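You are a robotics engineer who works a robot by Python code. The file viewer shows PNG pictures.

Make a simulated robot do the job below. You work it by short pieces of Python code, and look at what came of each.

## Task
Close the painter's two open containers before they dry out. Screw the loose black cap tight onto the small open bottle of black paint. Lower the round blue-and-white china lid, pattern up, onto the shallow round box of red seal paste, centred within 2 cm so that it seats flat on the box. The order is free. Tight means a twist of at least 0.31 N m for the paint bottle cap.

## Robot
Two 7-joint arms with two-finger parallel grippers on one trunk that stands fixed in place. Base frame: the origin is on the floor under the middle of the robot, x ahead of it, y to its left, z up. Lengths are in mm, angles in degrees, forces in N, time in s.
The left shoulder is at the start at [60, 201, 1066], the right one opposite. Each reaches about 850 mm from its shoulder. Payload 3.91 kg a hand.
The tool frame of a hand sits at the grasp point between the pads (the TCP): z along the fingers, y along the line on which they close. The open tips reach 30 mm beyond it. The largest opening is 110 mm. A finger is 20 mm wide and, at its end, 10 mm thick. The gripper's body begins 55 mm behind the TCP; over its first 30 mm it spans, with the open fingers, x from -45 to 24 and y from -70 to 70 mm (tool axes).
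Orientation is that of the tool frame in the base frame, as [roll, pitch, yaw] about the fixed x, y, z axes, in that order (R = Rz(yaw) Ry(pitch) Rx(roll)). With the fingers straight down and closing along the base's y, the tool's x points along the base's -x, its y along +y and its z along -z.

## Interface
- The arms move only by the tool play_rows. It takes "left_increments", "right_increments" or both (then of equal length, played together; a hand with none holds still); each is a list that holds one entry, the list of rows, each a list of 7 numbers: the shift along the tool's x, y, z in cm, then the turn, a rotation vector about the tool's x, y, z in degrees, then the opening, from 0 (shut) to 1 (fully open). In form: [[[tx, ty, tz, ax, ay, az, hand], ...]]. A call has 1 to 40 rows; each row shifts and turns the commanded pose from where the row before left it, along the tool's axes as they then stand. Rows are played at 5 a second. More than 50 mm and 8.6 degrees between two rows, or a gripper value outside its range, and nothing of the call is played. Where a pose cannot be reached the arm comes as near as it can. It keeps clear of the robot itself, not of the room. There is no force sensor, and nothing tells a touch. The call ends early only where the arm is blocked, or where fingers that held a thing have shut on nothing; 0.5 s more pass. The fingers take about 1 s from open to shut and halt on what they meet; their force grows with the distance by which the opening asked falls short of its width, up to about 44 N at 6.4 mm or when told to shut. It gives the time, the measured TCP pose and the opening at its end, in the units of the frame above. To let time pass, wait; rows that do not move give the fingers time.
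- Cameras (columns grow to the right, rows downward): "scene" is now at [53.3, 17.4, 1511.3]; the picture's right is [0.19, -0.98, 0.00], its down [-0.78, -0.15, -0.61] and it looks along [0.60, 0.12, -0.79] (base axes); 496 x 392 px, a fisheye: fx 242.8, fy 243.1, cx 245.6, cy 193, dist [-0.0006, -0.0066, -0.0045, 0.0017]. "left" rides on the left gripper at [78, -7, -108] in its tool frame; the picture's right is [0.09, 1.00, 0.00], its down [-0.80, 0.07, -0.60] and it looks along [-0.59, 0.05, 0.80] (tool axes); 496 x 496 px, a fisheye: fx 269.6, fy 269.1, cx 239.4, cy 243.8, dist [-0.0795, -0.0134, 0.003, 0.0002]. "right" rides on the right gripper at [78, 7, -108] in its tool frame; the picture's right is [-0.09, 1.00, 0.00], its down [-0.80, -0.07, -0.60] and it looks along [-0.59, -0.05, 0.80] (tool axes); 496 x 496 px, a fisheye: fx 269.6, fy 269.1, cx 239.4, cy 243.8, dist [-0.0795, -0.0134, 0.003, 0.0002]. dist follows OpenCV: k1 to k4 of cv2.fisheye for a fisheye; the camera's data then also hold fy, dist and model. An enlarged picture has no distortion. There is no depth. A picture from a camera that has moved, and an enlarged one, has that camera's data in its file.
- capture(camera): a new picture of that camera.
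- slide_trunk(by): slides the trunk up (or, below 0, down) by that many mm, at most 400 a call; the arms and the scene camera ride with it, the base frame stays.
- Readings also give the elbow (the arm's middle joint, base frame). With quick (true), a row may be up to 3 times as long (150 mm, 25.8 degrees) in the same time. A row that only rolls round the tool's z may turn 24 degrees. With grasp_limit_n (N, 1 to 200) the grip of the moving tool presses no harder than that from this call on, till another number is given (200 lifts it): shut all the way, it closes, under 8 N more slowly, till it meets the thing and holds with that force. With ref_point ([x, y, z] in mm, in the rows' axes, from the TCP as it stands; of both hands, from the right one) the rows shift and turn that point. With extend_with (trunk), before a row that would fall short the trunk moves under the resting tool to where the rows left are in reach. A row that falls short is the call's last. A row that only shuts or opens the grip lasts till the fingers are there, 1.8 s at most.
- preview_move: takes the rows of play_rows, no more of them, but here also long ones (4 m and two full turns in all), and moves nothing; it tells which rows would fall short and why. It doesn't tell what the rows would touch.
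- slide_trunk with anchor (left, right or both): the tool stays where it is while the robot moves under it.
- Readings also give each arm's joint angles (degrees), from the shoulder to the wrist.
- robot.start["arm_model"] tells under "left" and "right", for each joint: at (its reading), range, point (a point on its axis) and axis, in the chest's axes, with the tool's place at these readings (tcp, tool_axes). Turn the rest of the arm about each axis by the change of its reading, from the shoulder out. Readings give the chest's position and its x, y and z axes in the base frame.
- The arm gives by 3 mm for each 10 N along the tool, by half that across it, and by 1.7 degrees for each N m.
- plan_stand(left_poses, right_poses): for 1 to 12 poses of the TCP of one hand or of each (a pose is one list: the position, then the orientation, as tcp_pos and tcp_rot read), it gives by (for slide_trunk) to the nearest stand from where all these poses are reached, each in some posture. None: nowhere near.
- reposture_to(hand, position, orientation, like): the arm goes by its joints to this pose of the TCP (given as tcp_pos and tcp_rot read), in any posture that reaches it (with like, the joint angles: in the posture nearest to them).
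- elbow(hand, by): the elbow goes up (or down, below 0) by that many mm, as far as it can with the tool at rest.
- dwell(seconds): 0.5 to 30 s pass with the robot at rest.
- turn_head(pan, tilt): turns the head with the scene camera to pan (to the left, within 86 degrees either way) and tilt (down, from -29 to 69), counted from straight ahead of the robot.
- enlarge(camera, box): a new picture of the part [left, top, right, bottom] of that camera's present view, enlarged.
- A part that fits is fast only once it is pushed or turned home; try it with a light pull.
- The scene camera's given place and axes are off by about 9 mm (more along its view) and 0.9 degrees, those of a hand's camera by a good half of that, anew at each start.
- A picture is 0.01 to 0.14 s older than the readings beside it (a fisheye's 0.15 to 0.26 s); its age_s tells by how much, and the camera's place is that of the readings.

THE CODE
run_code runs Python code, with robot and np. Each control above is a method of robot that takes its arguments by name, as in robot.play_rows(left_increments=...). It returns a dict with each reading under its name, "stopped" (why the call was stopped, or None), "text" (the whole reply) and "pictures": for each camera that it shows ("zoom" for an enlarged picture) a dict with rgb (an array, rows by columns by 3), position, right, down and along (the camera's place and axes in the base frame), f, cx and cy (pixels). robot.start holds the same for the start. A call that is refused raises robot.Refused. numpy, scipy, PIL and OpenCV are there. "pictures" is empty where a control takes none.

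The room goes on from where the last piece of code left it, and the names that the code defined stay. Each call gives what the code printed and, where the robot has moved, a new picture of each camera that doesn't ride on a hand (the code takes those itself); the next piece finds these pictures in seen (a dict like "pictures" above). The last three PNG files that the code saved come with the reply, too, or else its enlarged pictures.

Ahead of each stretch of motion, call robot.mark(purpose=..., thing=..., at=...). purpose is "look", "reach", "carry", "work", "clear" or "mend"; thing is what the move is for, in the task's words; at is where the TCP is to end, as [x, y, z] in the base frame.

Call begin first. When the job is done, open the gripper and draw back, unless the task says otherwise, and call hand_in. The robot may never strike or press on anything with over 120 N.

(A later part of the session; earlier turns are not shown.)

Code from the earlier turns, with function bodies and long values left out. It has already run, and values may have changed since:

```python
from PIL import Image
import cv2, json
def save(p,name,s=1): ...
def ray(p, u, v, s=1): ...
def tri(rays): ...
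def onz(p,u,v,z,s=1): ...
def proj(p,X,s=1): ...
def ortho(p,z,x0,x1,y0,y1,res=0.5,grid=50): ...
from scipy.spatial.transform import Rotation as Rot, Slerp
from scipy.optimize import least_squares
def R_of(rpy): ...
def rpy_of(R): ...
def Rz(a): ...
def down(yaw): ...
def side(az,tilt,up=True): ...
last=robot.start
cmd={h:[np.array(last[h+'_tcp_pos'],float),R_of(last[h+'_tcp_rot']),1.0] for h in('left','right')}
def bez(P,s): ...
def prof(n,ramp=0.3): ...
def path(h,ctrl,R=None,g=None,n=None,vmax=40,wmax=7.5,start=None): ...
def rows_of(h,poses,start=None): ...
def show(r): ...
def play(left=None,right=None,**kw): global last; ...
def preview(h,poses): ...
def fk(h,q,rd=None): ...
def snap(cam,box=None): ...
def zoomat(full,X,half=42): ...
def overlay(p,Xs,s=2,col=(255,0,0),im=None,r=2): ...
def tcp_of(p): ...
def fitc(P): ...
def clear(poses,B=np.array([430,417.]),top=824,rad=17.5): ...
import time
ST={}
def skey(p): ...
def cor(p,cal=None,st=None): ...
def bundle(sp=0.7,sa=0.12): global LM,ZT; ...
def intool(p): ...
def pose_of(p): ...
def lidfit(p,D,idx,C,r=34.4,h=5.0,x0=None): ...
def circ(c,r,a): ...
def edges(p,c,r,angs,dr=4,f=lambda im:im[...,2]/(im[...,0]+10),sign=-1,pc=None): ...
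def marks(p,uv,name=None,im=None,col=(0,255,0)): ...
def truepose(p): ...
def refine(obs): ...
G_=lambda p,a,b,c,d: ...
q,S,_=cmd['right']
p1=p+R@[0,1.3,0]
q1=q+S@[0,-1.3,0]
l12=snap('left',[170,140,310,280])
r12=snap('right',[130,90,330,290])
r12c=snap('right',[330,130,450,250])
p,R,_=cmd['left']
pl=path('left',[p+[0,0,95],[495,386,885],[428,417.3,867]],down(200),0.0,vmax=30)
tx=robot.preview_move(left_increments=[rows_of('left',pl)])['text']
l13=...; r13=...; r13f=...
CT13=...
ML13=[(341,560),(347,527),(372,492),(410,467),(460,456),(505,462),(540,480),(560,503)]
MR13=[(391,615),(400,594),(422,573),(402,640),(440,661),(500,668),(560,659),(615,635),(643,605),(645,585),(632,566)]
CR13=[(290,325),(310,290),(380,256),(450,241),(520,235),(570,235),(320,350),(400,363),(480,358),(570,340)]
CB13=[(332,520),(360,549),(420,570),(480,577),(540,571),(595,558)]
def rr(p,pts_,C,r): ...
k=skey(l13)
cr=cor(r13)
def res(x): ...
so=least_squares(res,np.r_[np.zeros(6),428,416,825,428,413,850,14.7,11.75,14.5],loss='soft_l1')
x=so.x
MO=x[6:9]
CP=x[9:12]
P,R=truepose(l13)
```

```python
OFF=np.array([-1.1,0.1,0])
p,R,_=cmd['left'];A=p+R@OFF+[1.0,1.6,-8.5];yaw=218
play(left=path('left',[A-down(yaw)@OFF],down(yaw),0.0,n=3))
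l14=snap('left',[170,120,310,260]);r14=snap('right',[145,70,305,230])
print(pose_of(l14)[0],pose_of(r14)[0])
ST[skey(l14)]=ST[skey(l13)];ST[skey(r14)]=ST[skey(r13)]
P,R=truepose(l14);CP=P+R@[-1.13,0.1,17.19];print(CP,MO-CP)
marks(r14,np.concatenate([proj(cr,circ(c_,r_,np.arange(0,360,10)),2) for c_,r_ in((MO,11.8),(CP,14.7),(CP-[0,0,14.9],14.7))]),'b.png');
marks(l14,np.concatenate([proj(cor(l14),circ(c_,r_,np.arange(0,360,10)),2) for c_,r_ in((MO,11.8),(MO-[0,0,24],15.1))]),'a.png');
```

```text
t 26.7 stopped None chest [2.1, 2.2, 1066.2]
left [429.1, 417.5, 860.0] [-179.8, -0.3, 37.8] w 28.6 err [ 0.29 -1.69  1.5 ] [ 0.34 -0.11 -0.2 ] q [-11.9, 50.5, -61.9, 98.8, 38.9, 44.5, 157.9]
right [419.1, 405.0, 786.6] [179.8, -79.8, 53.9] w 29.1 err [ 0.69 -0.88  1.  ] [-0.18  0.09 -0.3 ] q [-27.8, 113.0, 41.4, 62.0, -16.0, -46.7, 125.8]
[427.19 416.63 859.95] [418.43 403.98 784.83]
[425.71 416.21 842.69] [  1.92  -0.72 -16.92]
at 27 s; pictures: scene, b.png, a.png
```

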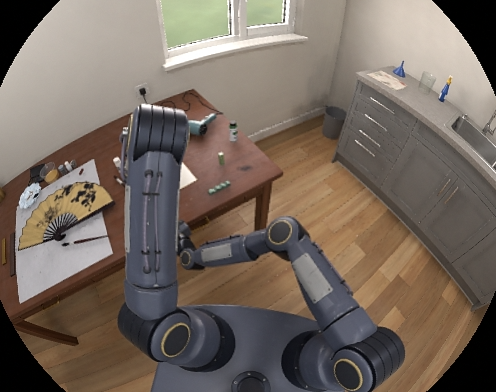

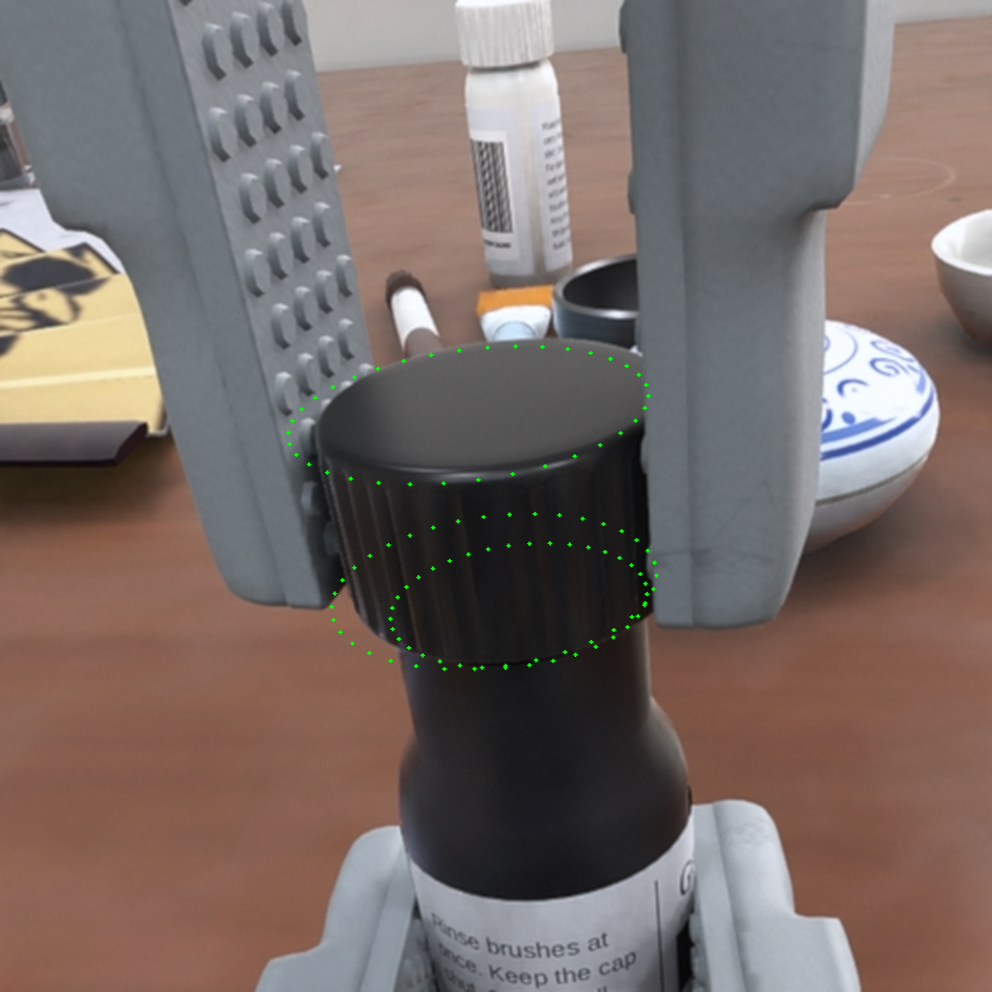

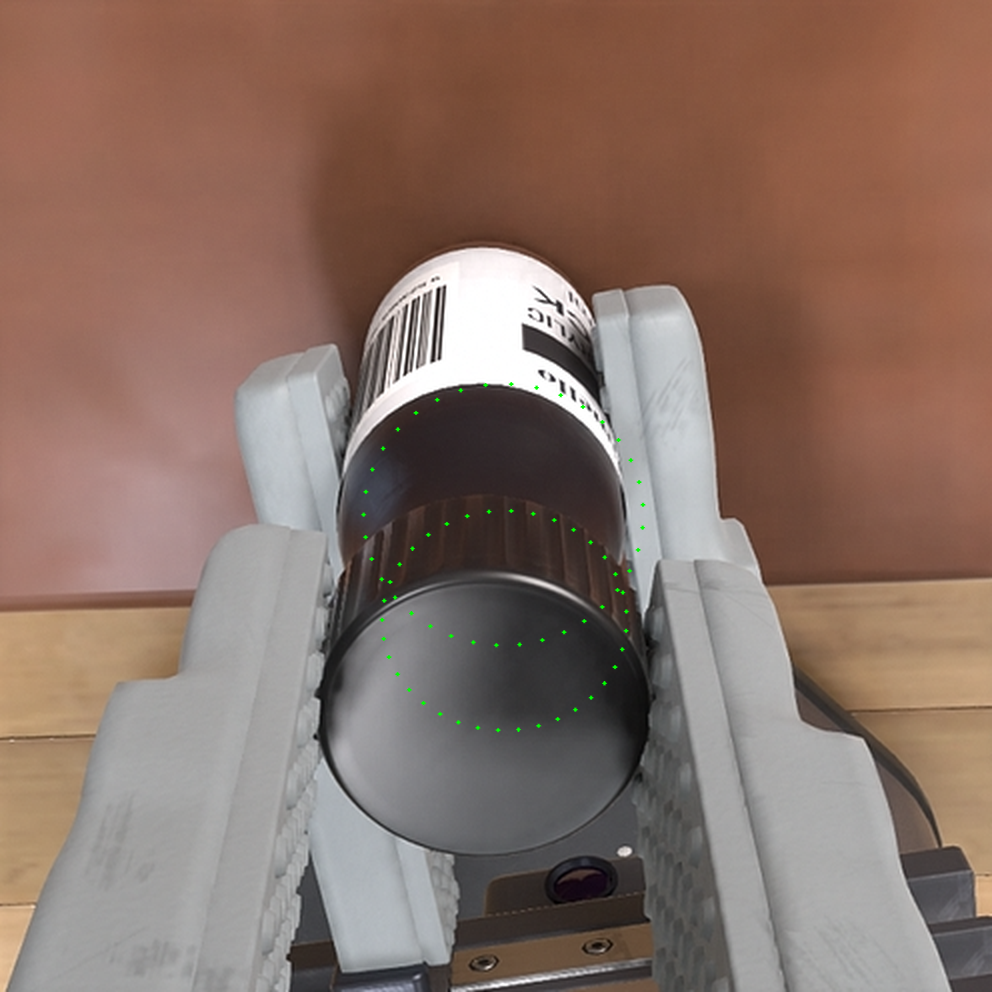

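```python
def capfit(p,top,bot):
    so=least_squares(lambda C:np.r_[rr(p,top,C,14.68),rr(p,bot,C-[0,0,14.9],14.68)],MO+[0,0,15]);return so.x,np.std(so.fun)
C,e=capfit(cr,[(316,430),(335,397),(390,366),(460,346),(540,338),(600,343),(636,354),(345,462),(400,479),(470,481),(560,464),(630,432)],[(356,610),(380,638),(430,658),(500,663),(570,652),(645,617)])
print(C,e,MO-C)
LB13=[(335,410),(360,372),(410,344),(460,336),(510,343),(560,372),(592,420)]
LB14=[(345,472),(370,429),(420,395),(480,383),(540,394),(590,429),(617,472)]
for p_,L,z in((l13,LB13,43.03+23.3),(l14,LB14,17.19+C[2]-MO[2]+23.3)):
    so=least_squares(lambda c:rr(intool(p_),L,np.r_[c,z],15.15),[0,0]);print(so.x,np.std(so.fun))
```

```text
[427.36 414.84 843.03] 0.3683604098489584 [  0.27   0.65 -17.26]
[ 1.62 -2.77] 0.1885749045068145
[-0.2  -0.44] 0.14449561137872538
at 27 s; pictures: none, as the robot has not moved
```

```python
A=A+[0.2,0.4,-12.5]
play(left=path('left',[A-down(yaw)@OFF],down(yaw),0.0,n=4))
l15=snap('left',[170,120,310,260]);r15=snap('right',[145,70,305,230])
print(pose_of(l15)[0],pose_of(r15)[0])
save(l15,'a.png',2);save(r15,'b.png',2)
```

```text
t 27.9 stopped None chest [2.0, 2.1, 1066.2]
left [427.9, 417.0, 847.5] [179.7, -0.1, 37.8] w 28.6 err [-1.11 -2.59  1.5 ] [-0.18 -0.26 -0.2 ] q [-10.2, 51.5, -60.3, 98.5, 39.9, 43.5, 156.9]
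right [418.9, 405.5, 786.6] [179.7, -80.0, 54.1] w 29.1 err [ 0.49 -0.38  1.  ] [-0.03 -0.04 -0.2 ] q [-27.9, 113.0, 41.5, 61.9, -16.1, -46.6, 125.8]
[428.59 415.76 847.94] [418.24 404.53 784.78]
at 28 s; pictures: scene, a.png, b.png
```

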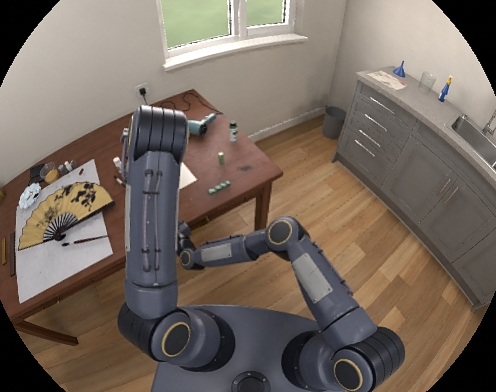

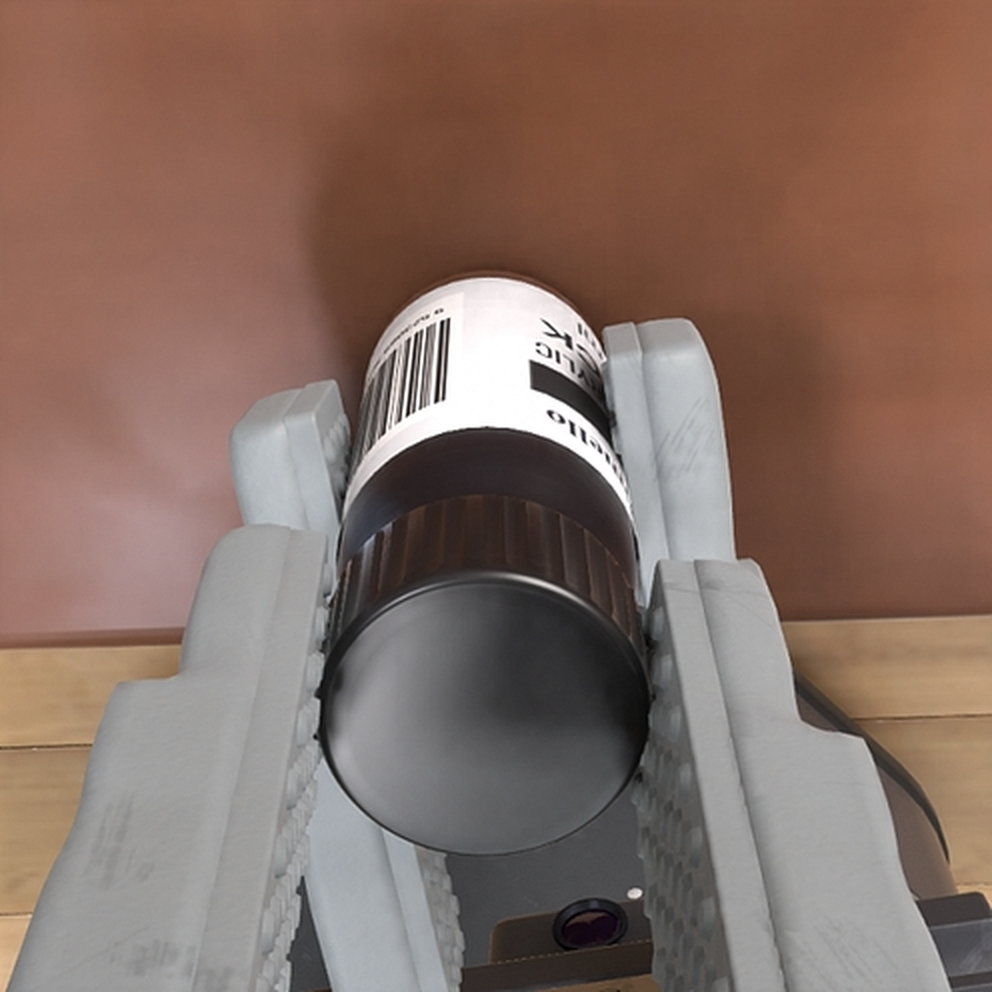

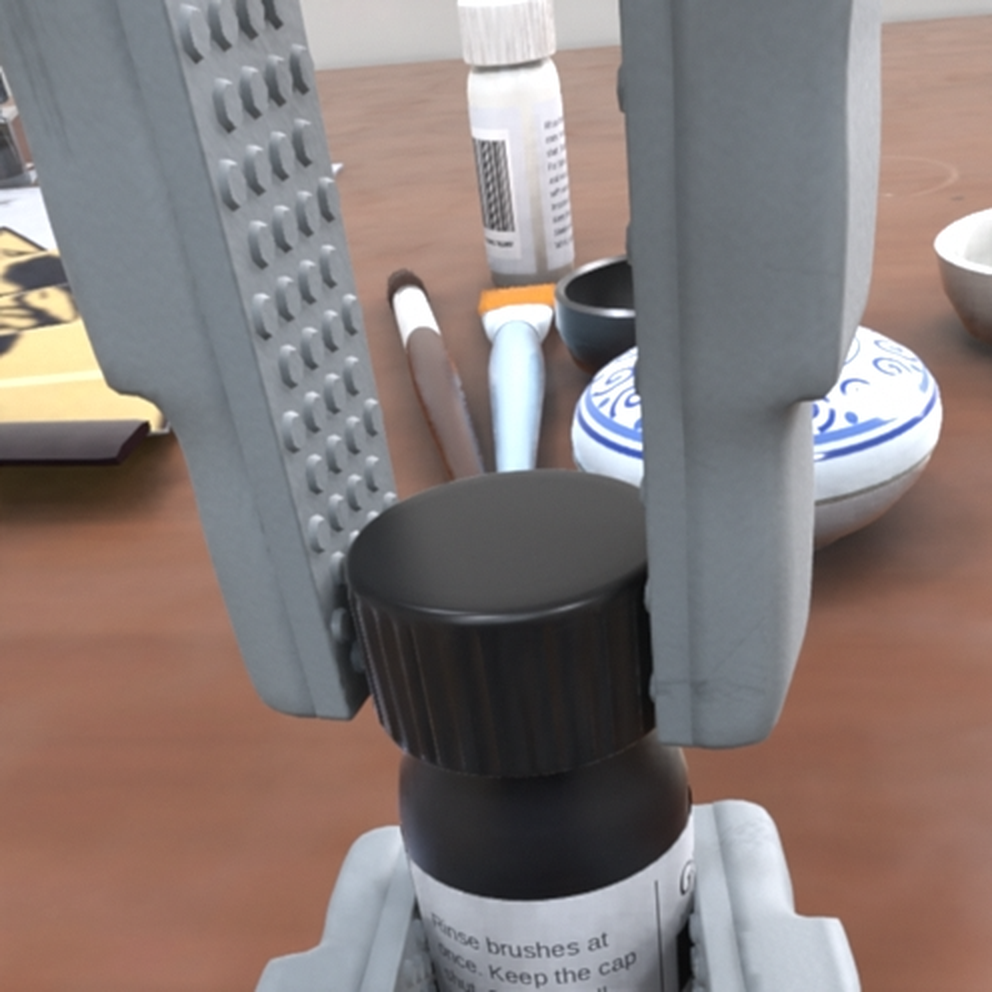

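```python
def screw(steps,dz,g=0.0,**kw):
    global yaw,A,last
    rows=[[0,0,(dz if i==0 else 0)/10,0,0,float(a),g] for i,a in enumerate(steps)]
    r=robot.play_rows(left_increments=[rows],ref_point=[float(OFF[0]),float(OFF[1]),0.0],**kw)
    yaw-=sum(steps);A=A-[0,0,dz];cmd['left']=[A-down(yaw)@OFF,down(yaw),g];last=r;show(r)
    if r['stopped']: print(r['text'])
    print('yaw',yaw,'turned',218-yaw)
HIST=[]
def look():
    l=snap('left',[170,120,310,260]);r=snap('right',[145,70,305,230]);HIST.append((yaw,l,r))
    for h,p in(('left',l),('right',r)):
        P,R=pose_of(p);print(h,P,np.degrees(Rot.from_matrix(R@cmd[h][1].T).as_rotvec()))
    save(l,'a.png',2);save(r,'b.png',2)
robot.mark(purpose='work',thing='black cap',at=[428,416,846])
screw([6,16,22,22,22,22,22,22,18,8],3.0)
look()
```

```text
t 30.3 stopped None chest [1.9, 2.2, 1066.9]
left [427.5, 415.2, 844.0] [179.9, 0.1, -141.8] w 28.6 err [ 0.1  -2.87  1.  ] [ 0.14 -0.02  0.2 ] q [15.6, 36.4, -18.7, 99.0, -10.8, 36.0, 16.4]
right [419.1, 404.8, 786.6] [179.4, -80.0, 54.1] w 29.1 err [ 0.69 -1.08  1.  ] [-0.06 -0.08 -0.49] q [-27.8, 113.0, 41.4, 62.0, -16.2, -46.9, 125.9]
yaw 38 turned 180
left [426.3  415.08 845.05] [ 0.09 -0.07  0.25]
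right [418.48 402.3  786.04] [-0.03  0.06 -0.32]
at 30 s; pictures: scene, a.png, b.png
```

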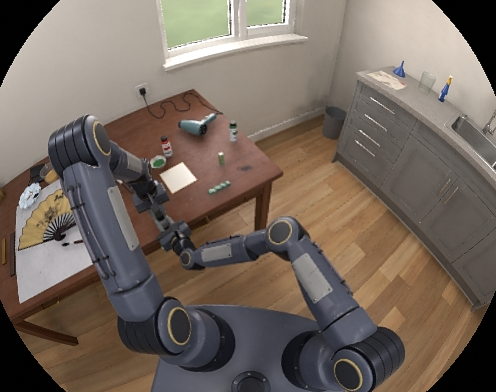

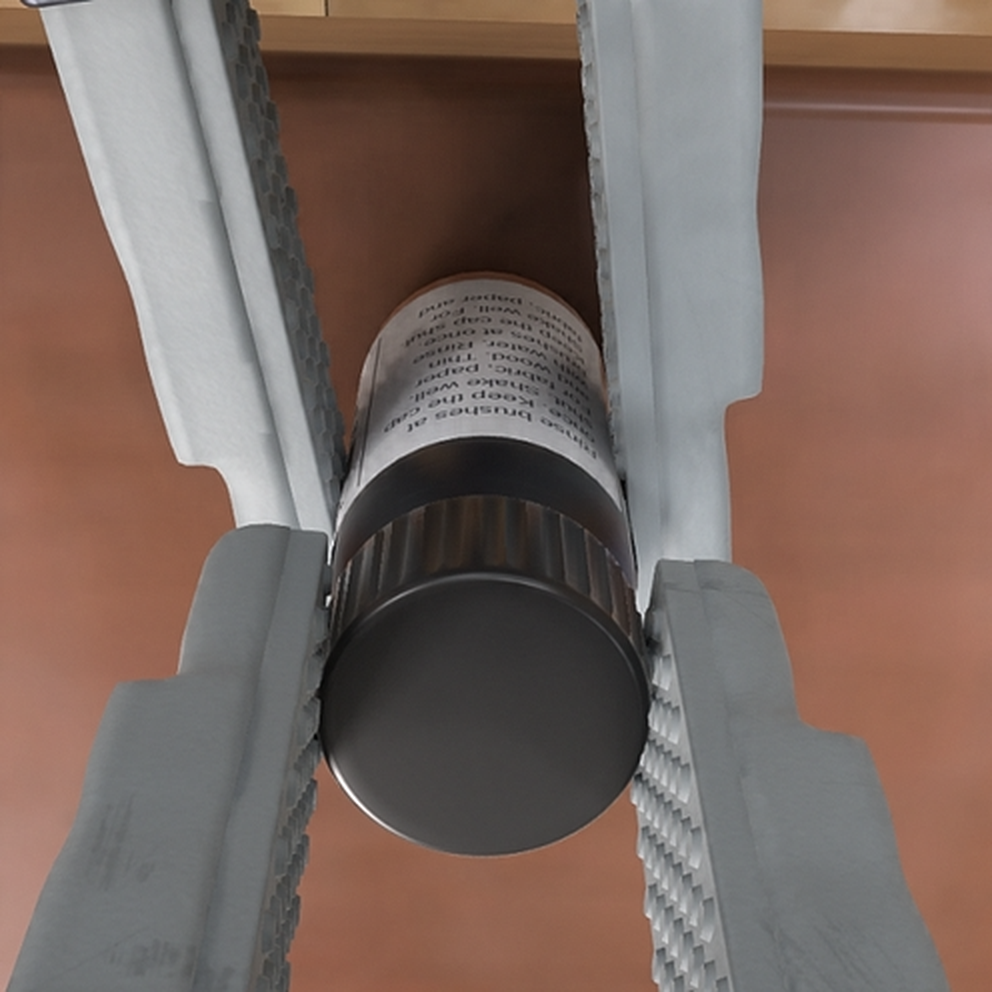

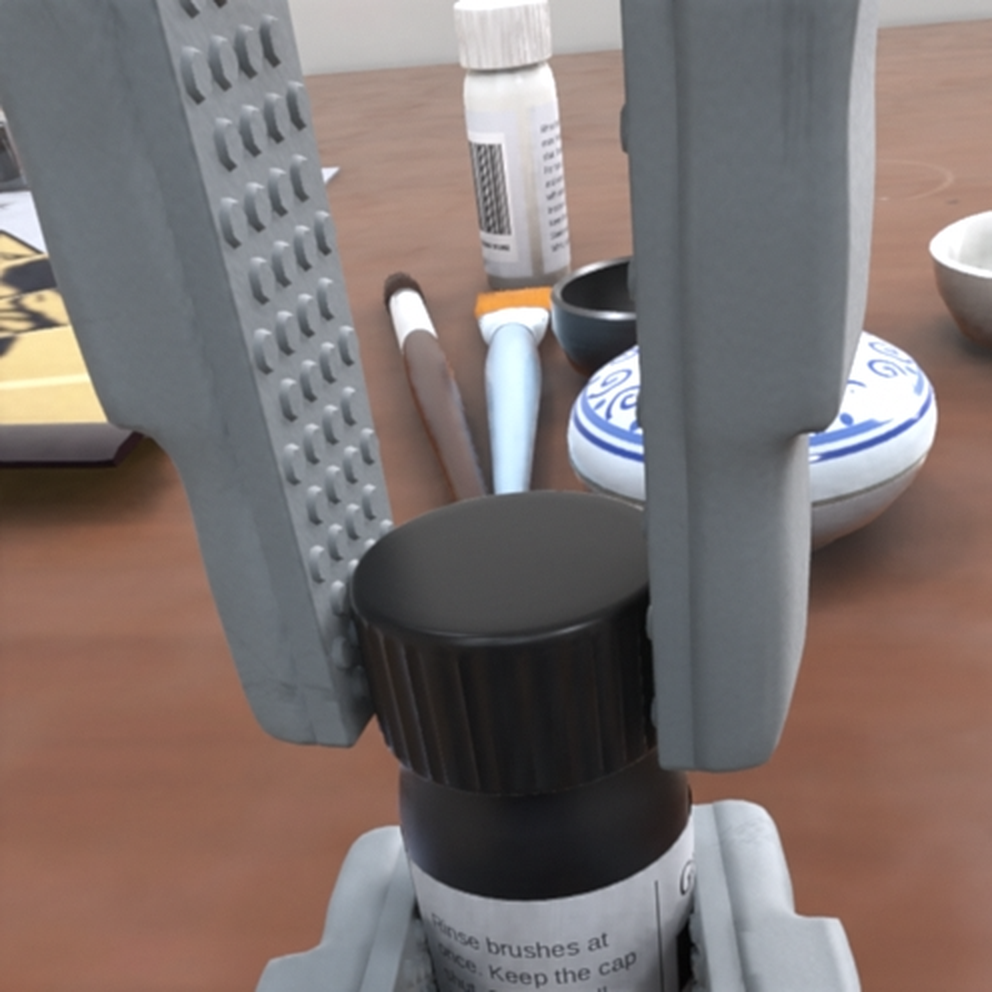

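```python
screw([8,20,22,22,18,10],0.7)
look()
```

```text
t 31.9 stopped None chest [1.7, 2.5, 1066.9]
left [428.1, 417.0, 844.5] [179.9, 0.4, 118.8] w 28.6 err [ 0.5  -2.75  2.2 ] [-0.3  -0.28  0.8 ] q [33.7, 35.4, 5.5, 98.5, -32.3, 40.3, -66.9]
right [418.8, 405.4, 786.6] [179.3, -79.9, 53.6] w 28.1 err [ 0.39 -0.48  1.  ] [-0.15 -0.04 -1.09] q [-28.2, 113.2, 41.6, 61.8, -15.2, -47.5, 125.3]
yaw -62 turned 280
left [427.69 417.87 844.02] [-0.25 -0.18  0.97]
right [418.1  404.07 784.87] [-0.18  0.13 -1.  ]
at 32 s; pictures: scene, a.png, b.png
```

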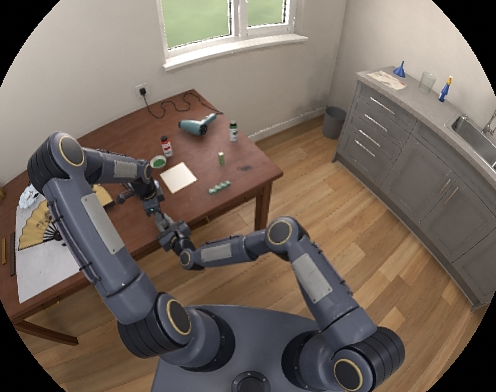

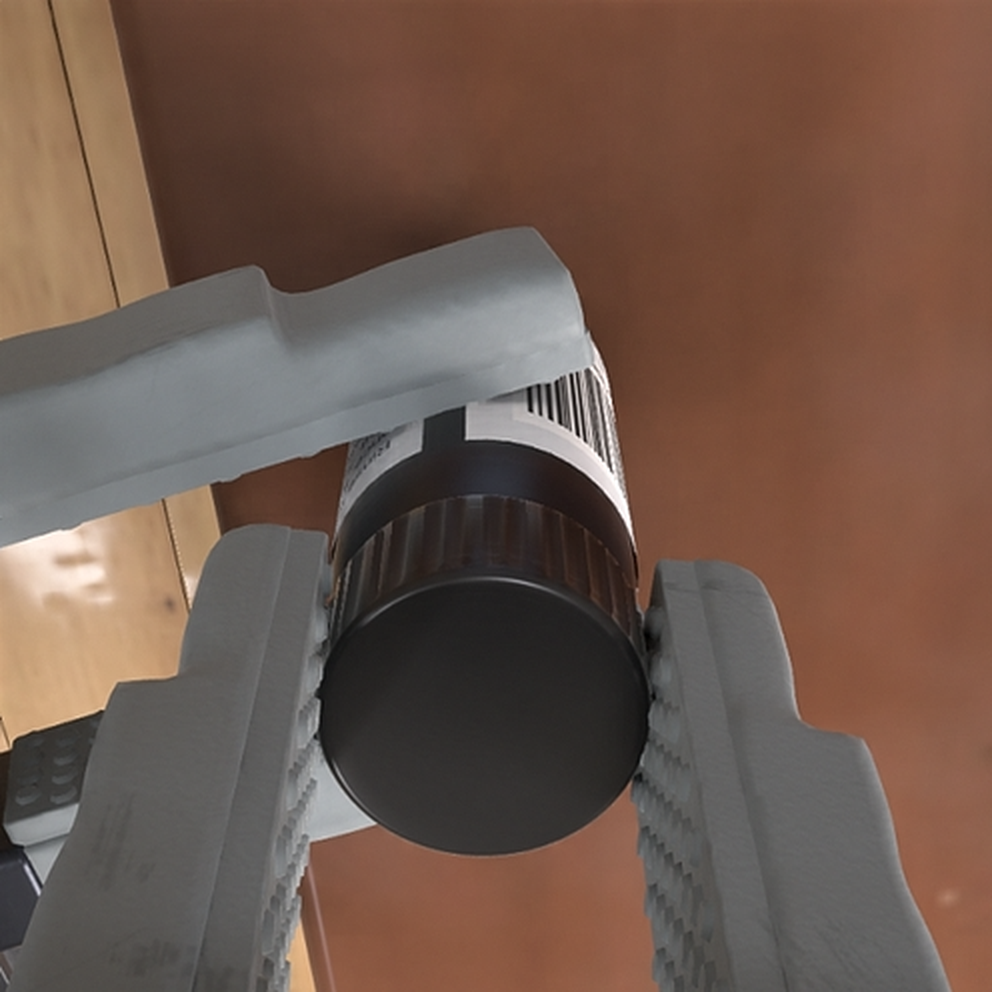

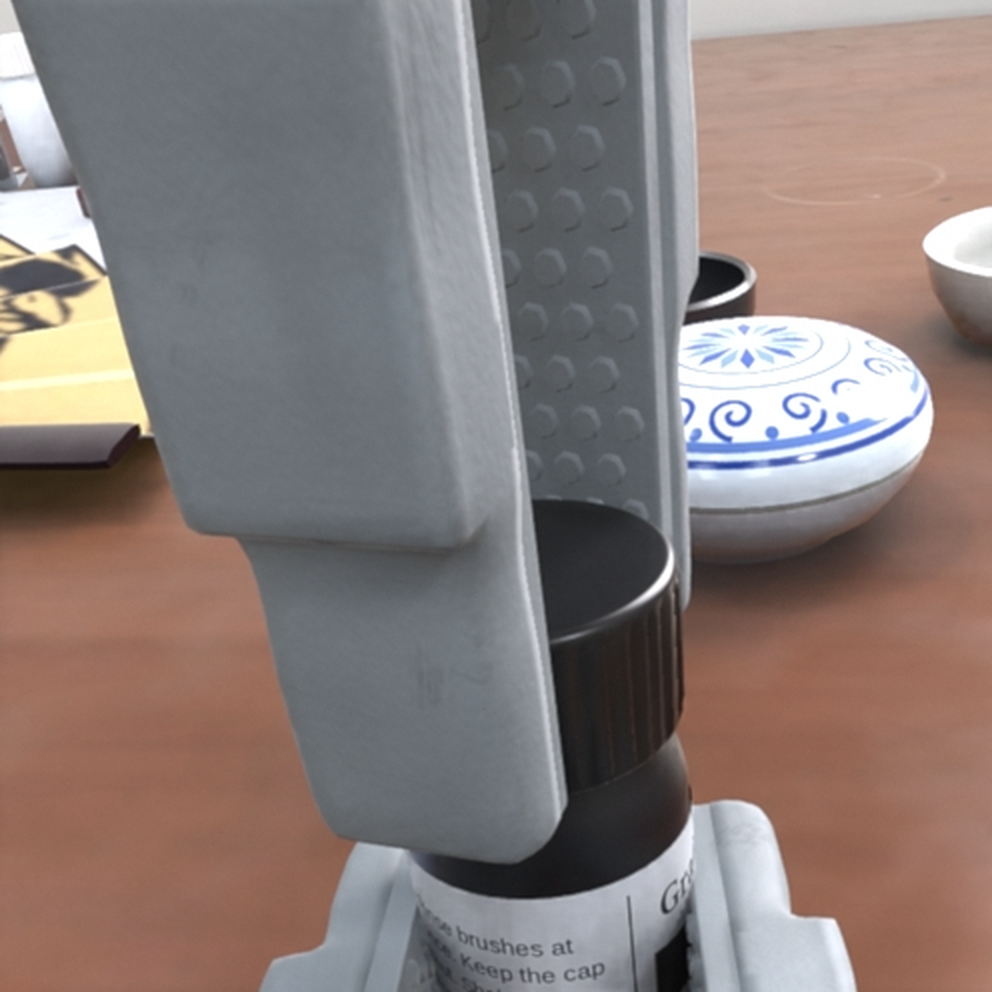

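```python
r16f=snap('right');l16,r16=HIST[-1][1:]
def relpose(pa,pb,draw=None):
    ga,gb=[cv2.cvtColor(p['rgb'],cv2.COLOR_RGB2GRAY).astype(np.float32) for p in(pa,pb)]
    mask=np.zeros(ga.shape,np.uint8);mask[70:255,12:130]=255;mask[50:255,315:488]=255
    f=cv2.goodFeaturesToTrack(ga,120,0.01,7,mask=mask)[:,0];A_=[];B_=[]
    for u,v in f.astype(int):
        if np.hypot(u-239,v-244)>248 or u<10 or u>485: continue
        W=np.array([[1,0,u-6],[0,1,v-6]],np.float32)
        try: cc,W=cv2.findTransformECC(ga[v-6:v+7,u-6:u+7].copy(),gb,W,cv2.MOTION_TRANSLATION,(3,80,1e-5),None,1)
        except cv2.error: continue
        if cc>0.97: A_.append((u,v));B_.append(W[:,2]+6)
    ca=cor(pa);X=np.array([onz(ca,u,v,757) for u,v in A_]);B_=np.array(B_)
    ok=np.array([0<(x-ca['position'])@ca['along']<1500 for x in X]);X=X[ok];B_=B_[ok]
    P0=truepose(pa)[0]
    def res(x):
        S=Rot.from_rotvec(np.radians(x[3:])).as_matrix();q=dict(ca)
        q['position']=P0+x[:3]+S@(ca['position']-P0)
        for k_ in('right','down','along'): q[k_]=S@ca[k_]
        return (proj(q,X)-B_).ravel()
    so=least_squares(res,np.zeros(6),loss='soft_l1',f_scale=0.1)
    sd=np.sqrt(np.diag(np.linalg.inv(so.jac.T@so.jac)))*np.std(so.fun)
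    print(len(X),'shift,rot',so.x,'sd',sd,'rms',np.std(so.fun))
relpose(r13f,r16f)
def cylang(p,u,v,C=MO,r=15.15):
    o,d=ray(p,u,v,2);oo=o[:2]-C[:2];a_=d[:2]@d[:2];b_=oo@d[:2];t=(-b_-np.sqrt(b_*b_-a_*(oo@oo-r*r)))/a_
    X=o+t*d;return round(np.degrees(np.arctan2(X[1]-C[1],X[0]-C[0])),1),round(X[2],1)
print(cylang(cr,658,882),cylang(cr,629,897))
save(r16f,'c.png',2)
```

```text
85 shift,rot [-0.    0.39 -0.09  0.    0.01 -0.46] sd [0.86 0.49 0.66 0.08 0.09 0.09] rms 1.1024944428872718
(np.float64(-78.3), np.float64(800.0)) (np.float64(-93.2), np.float64(800.4))
at 32 s; pictures: c.png
```

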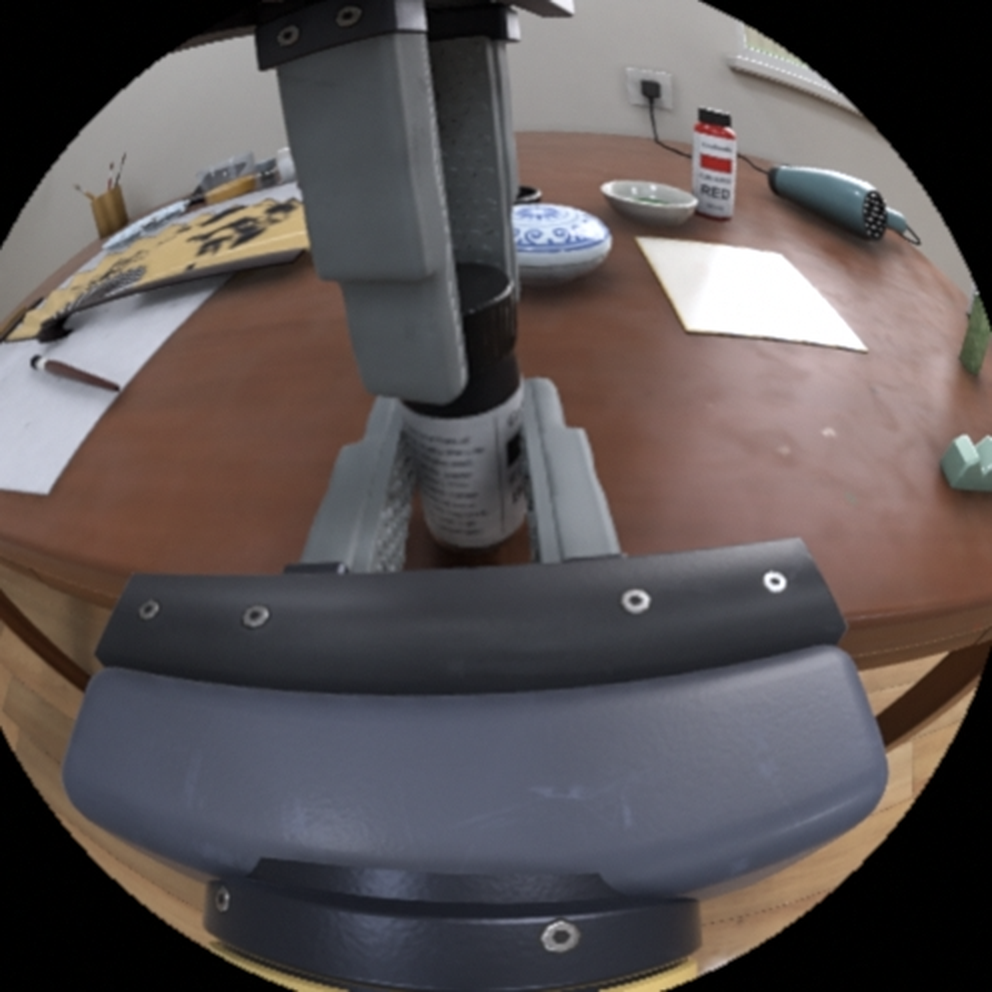

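```python
def twist(steps,dzs):
    global yaw,A
    pl=[]
    for a_,dz in zip(steps,dzs):
        yaw-=a_;A=A-[0,0,dz];pl.append([A-down(yaw)@OFF,down(yaw),0.0])
    play(left=pl,right=[list(cmd['right'])]*len(pl),grasp_limit_n=200)
    print('turned',218-yaw)
twist([0,0,0,2.5,3,2.5],[1.3,1.3,1.0,0,0,0])
look();r17f=snap('right');relpose(r13f,r17f)
```

```text
t 33.4 stopped None chest [1.5, 1.3, 1066.4]
left [428.6, 416.9, 844.3] [-180.0, 0.3, 111.2] w 28.2 err [ 0.87 -2.93  5.6 ] [-0.28 -0.11  1.2 ] q [34.9, 35.8, 7.2, 98.2, -33.7, 41.0, -73.5]
right [419.0, 405.3, 786.5] [-179.9, -79.6, 52.7] w 28.1 err [ 0.59 -0.58  0.9 ] [-0.31  0.25 -1.2 ] q [-28.2, 113.2, 41.7, 61.6, -14.8, -47.2, 125.2]
turned 288.0
left [428.89 416.92 844.9 ] [-0.32 -0.2   1.29]
right [417.65 404.47 785.46] [-0.23  0.31 -1.13]
83 shift,rot [ 0.19  0.14 -0.27  0.    0.17 -0.69] sd [0.59 0.4  0.43 0.06 0.06 0.06] rms 0.7374721205268032
at 33 s; pictures: scene, a.png, b.png
```

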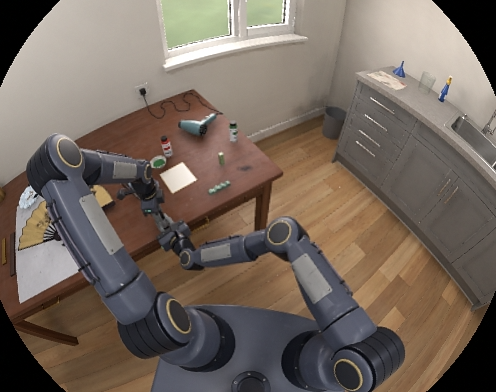

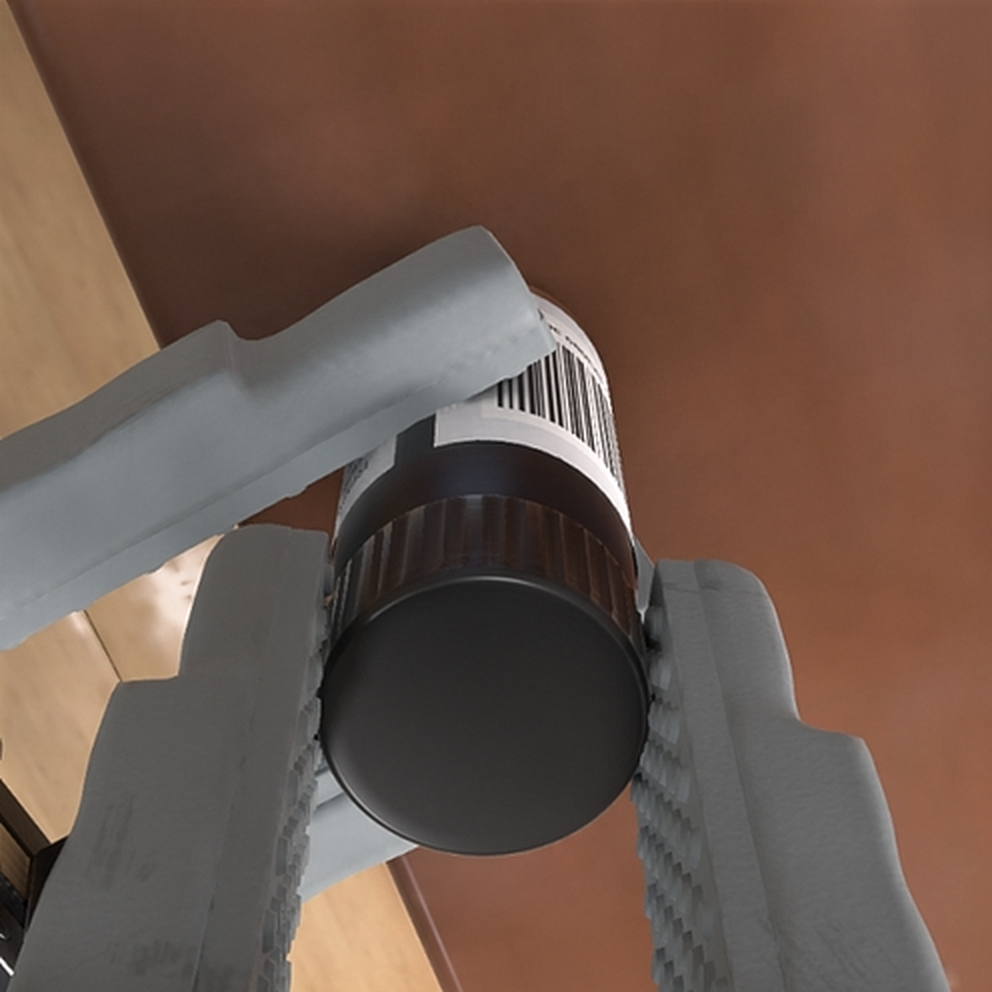

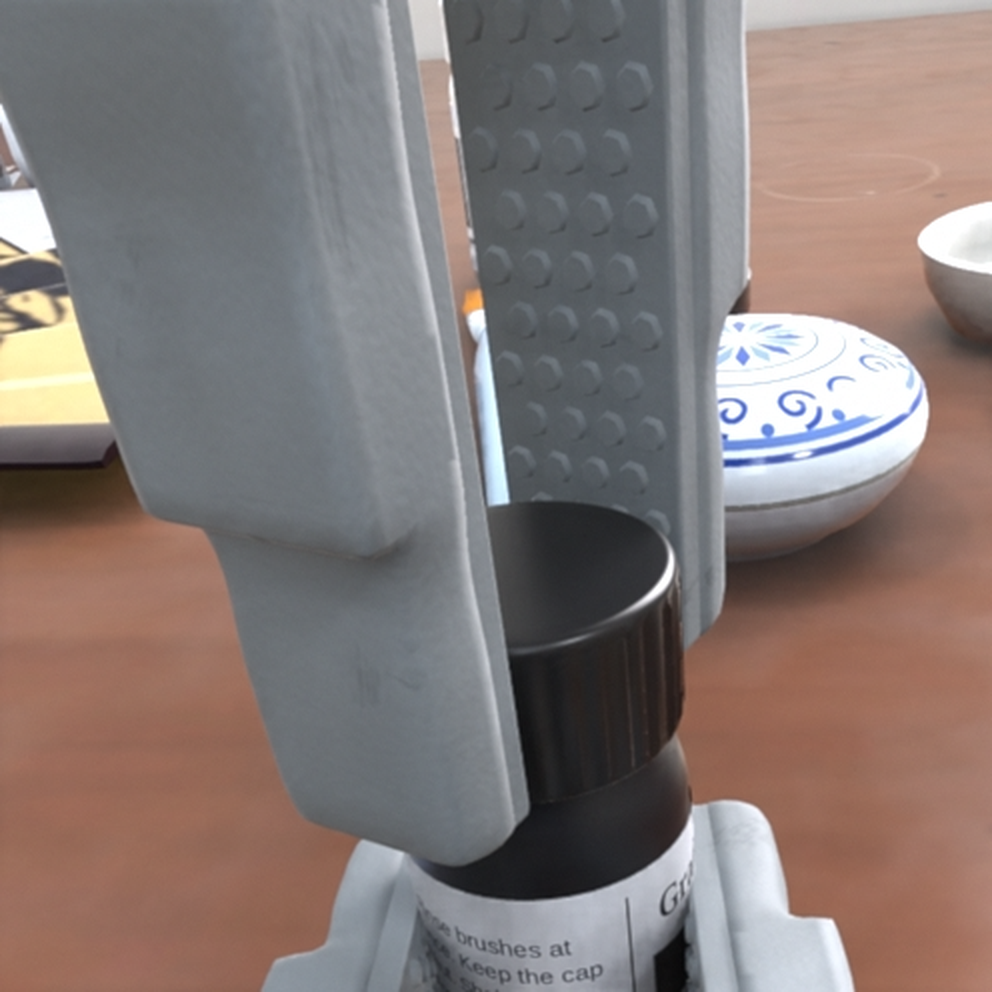

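```python
def unwrap(p,r,z0,z1):
    an=np.radians(np.arange(-60,60,0.125));zz=np.linspace(z0,z1,60)
    X=np.array([[-1.13+r*np.cos(a),0.1+r*np.sin(a),z] for z in zz for a in an])
    uv=proj(intool(p),X).reshape(60,-1,2).astype(np.float32)
    return cv2.remap(np.ascontiguousarray(p['rgb']),uv[...,0],uv[...,1],cv2.INTER_CUBIC)
L=[l15]+[h[1] for h in HIST]
im=np.concatenate([np.clip(unwrap(p,14.7,20,31).astype(float)*3,0,255).astype(np.uint8) for p in L]+[unwrap(p,15.15,40,70) for p in L[-2:]])
Image.fromarray(im).resize((960,720)).save('a.png')
print(cylang(cr,627,899))
```

```text
(np.float64(-94.2), np.float64(800.3))
at 33 s; pictures: a.png
```

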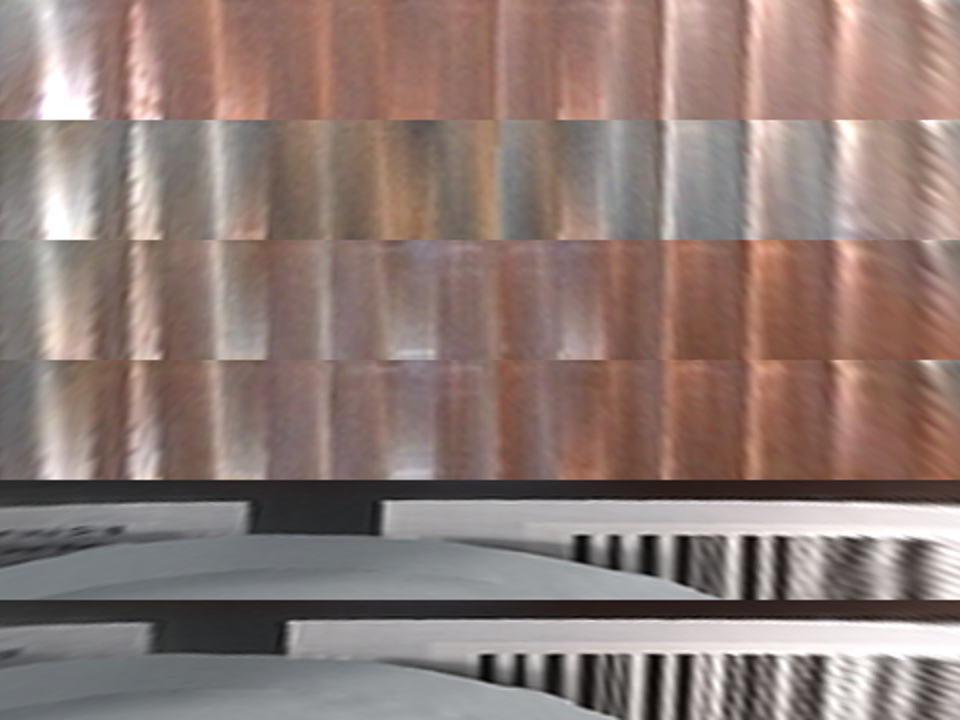

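```python
twist([2.5,3,2.5],[0,0,0])
time.sleep(0.3)
look();r18f=snap('right');relpose(r13f,r18f)
L=[h[1] for h in HIST[-3:]]
im=np.concatenate([np.clip(unwrap(p,14.7,20,31).astype(float)*3,0,255).astype(np.uint8) for p in L]+[unwrap(p,15.15,40,70) for p in L])
Image.fromarray(im).resize((960,720)).save('a.png')
```

```text
t 34.2 stopped None chest [1.8, 1.5, 1066.3]
left [428.6, 417.1, 844.1] [179.7, 0.1, 103.8] w 28.2 err [ 0.73 -2.78  5.4 ] [-0.03 -0.31  1.8 ] q [35.9, 35.7, 8.6, 98.6, -35.3, 40.9, -79.6]
right [419.2, 405.1, 786.5] [-179.4, -79.7, 52.0] w 27.9 err [ 0.79 -0.78  0.9 ] [-0.18  0.26 -1.41] q [-28.3, 113.3, 41.8, 61.7, -14.9, -47.6, 125.3]
turned 296.0
left [429.19 417.61 845.63] [-0.06 -0.32  1.79]
right [417.92 404.74 783.9 ] [-0.08  0.25 -1.32]
75 shift,rot [ 0.39  0.13 -0.31  0.    0.15 -1.07] sd [0.74 0.43 0.56 0.07 0.09 0.08] rms 0.8627859957580126
at 34 s; pictures: scene, b.png, a.png
```

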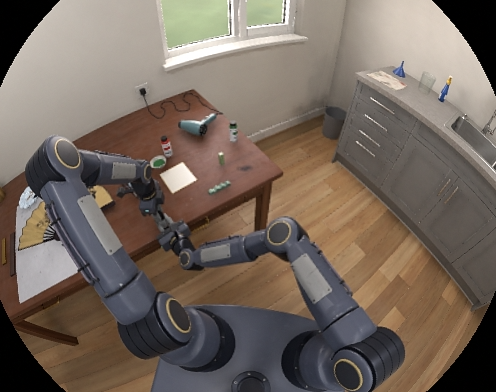

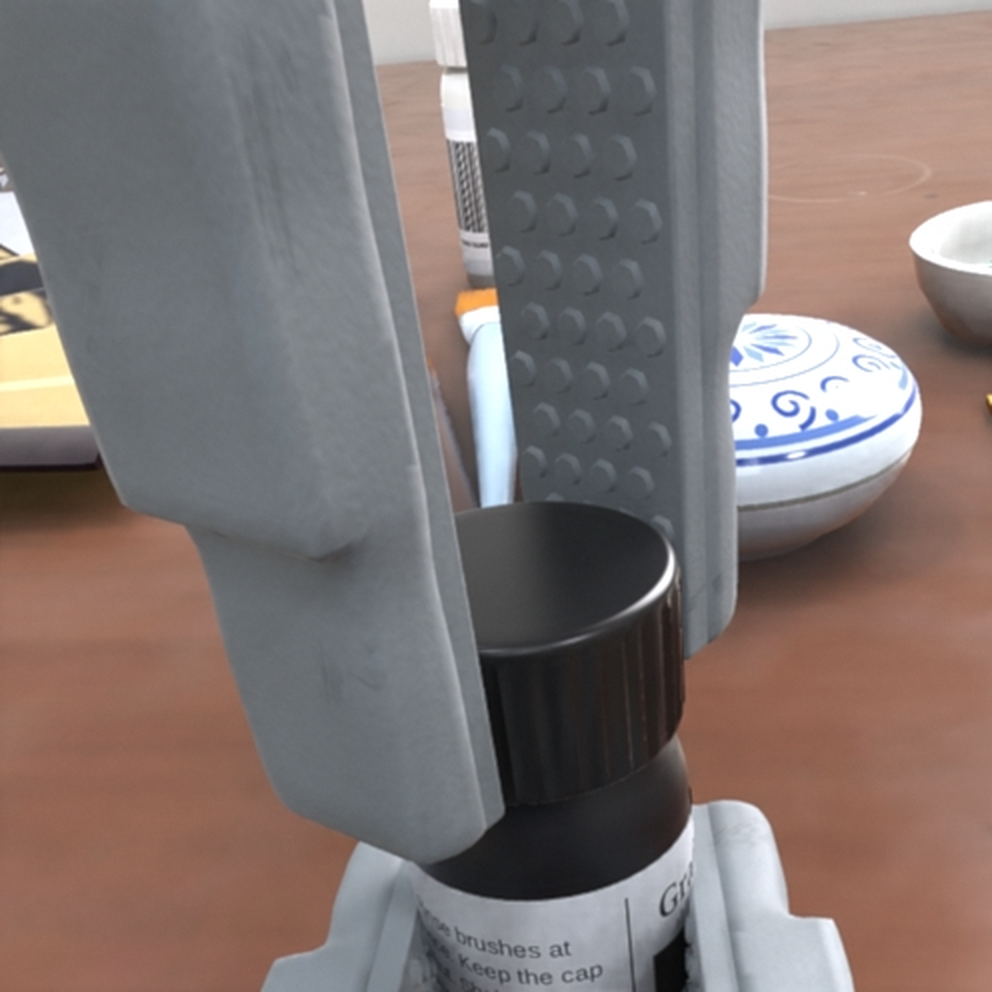

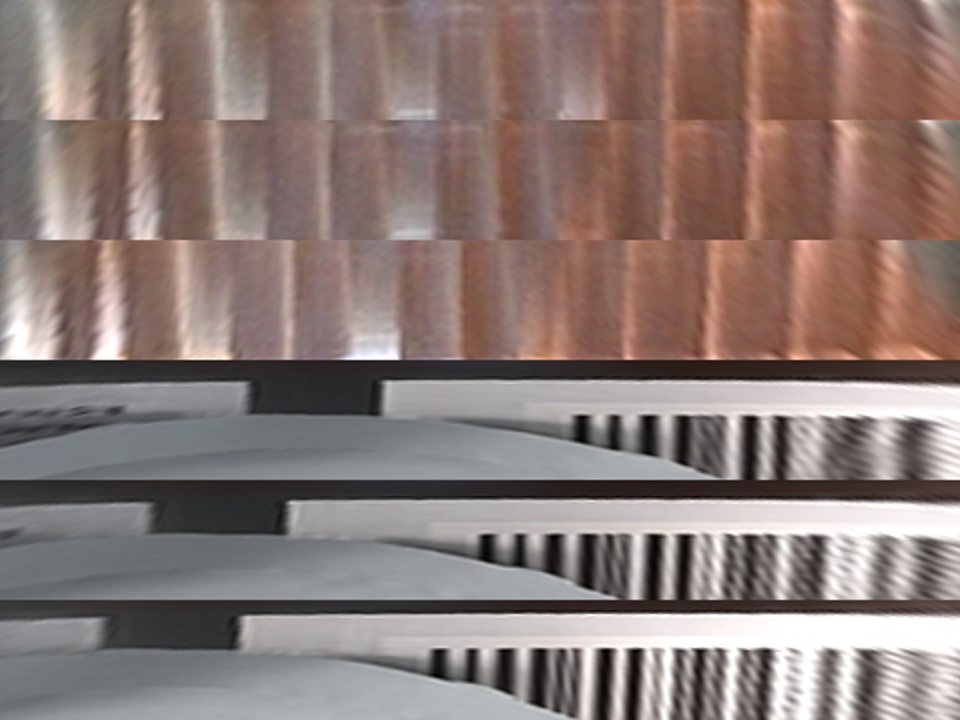

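```python
p,R,_=cmd['left'];q,S,_=cmd['right']
pl=[[p+[0,0,3],R,0.0],[p+[0,0,3],R,0.55]]
pl+=path('left',[p+[0,0,70],p+[0,25,135]],start=pl[-1],n=8)
pr=[[q,S,0.0]]*2+[[q,S,0.55]]*4
pr+=path('right',[q-60*S[:,2],q-105*S[:,2]+[10,-8,15]],start=pr[-1],n=7)
pl+=[pl[-1]]*(len(pr)-len(pl))
tx=robot.preview_move(left_increments=[rows_of('left',pl)],right_increments=[rows_of('right',pr)])['text'];print(tx)
if 'every row' in tx:
    robot.mark(purpose='clear',thing='black cap and paint bottle',at=[float(v) for v in np.round(pl[-1][0])])
    play(left=pl,right=pr)
    r19f=snap('right');r19=zoomat(r19f,[440,425,800],60);save(r19,'a.png',2);save(r19f,'b.png',2)
    s19=snap('scene',[100,140,230,260]);save(s19,'c.png',1.5)
```

```text
every row is in reach
t 37.6 stopped None chest [1.9, 0.2, 1065.4]
left [429.1, 443.5, 975.8] [-179.8, 0.0, 101.8] w 59.9 err [ 1.23 -1.38  2.1 ] [-0.04  0.2  -0.2 ] q [37.5, 22.2, 14.0, 91.4, -26.9, 61.1, -91.1]
right [367.5, 314.0, 819.9] [-178.4, -79.9, 52.6] w 61.0 err [-0.13 -0.22  1.06] [0.09 0.28 0.18] q [-19.3, 102.1, 35.3, 92.8, -14.4, -64.0, 124.7]
at 38 s; pictures: scene, a.png, b.png, c.png
```

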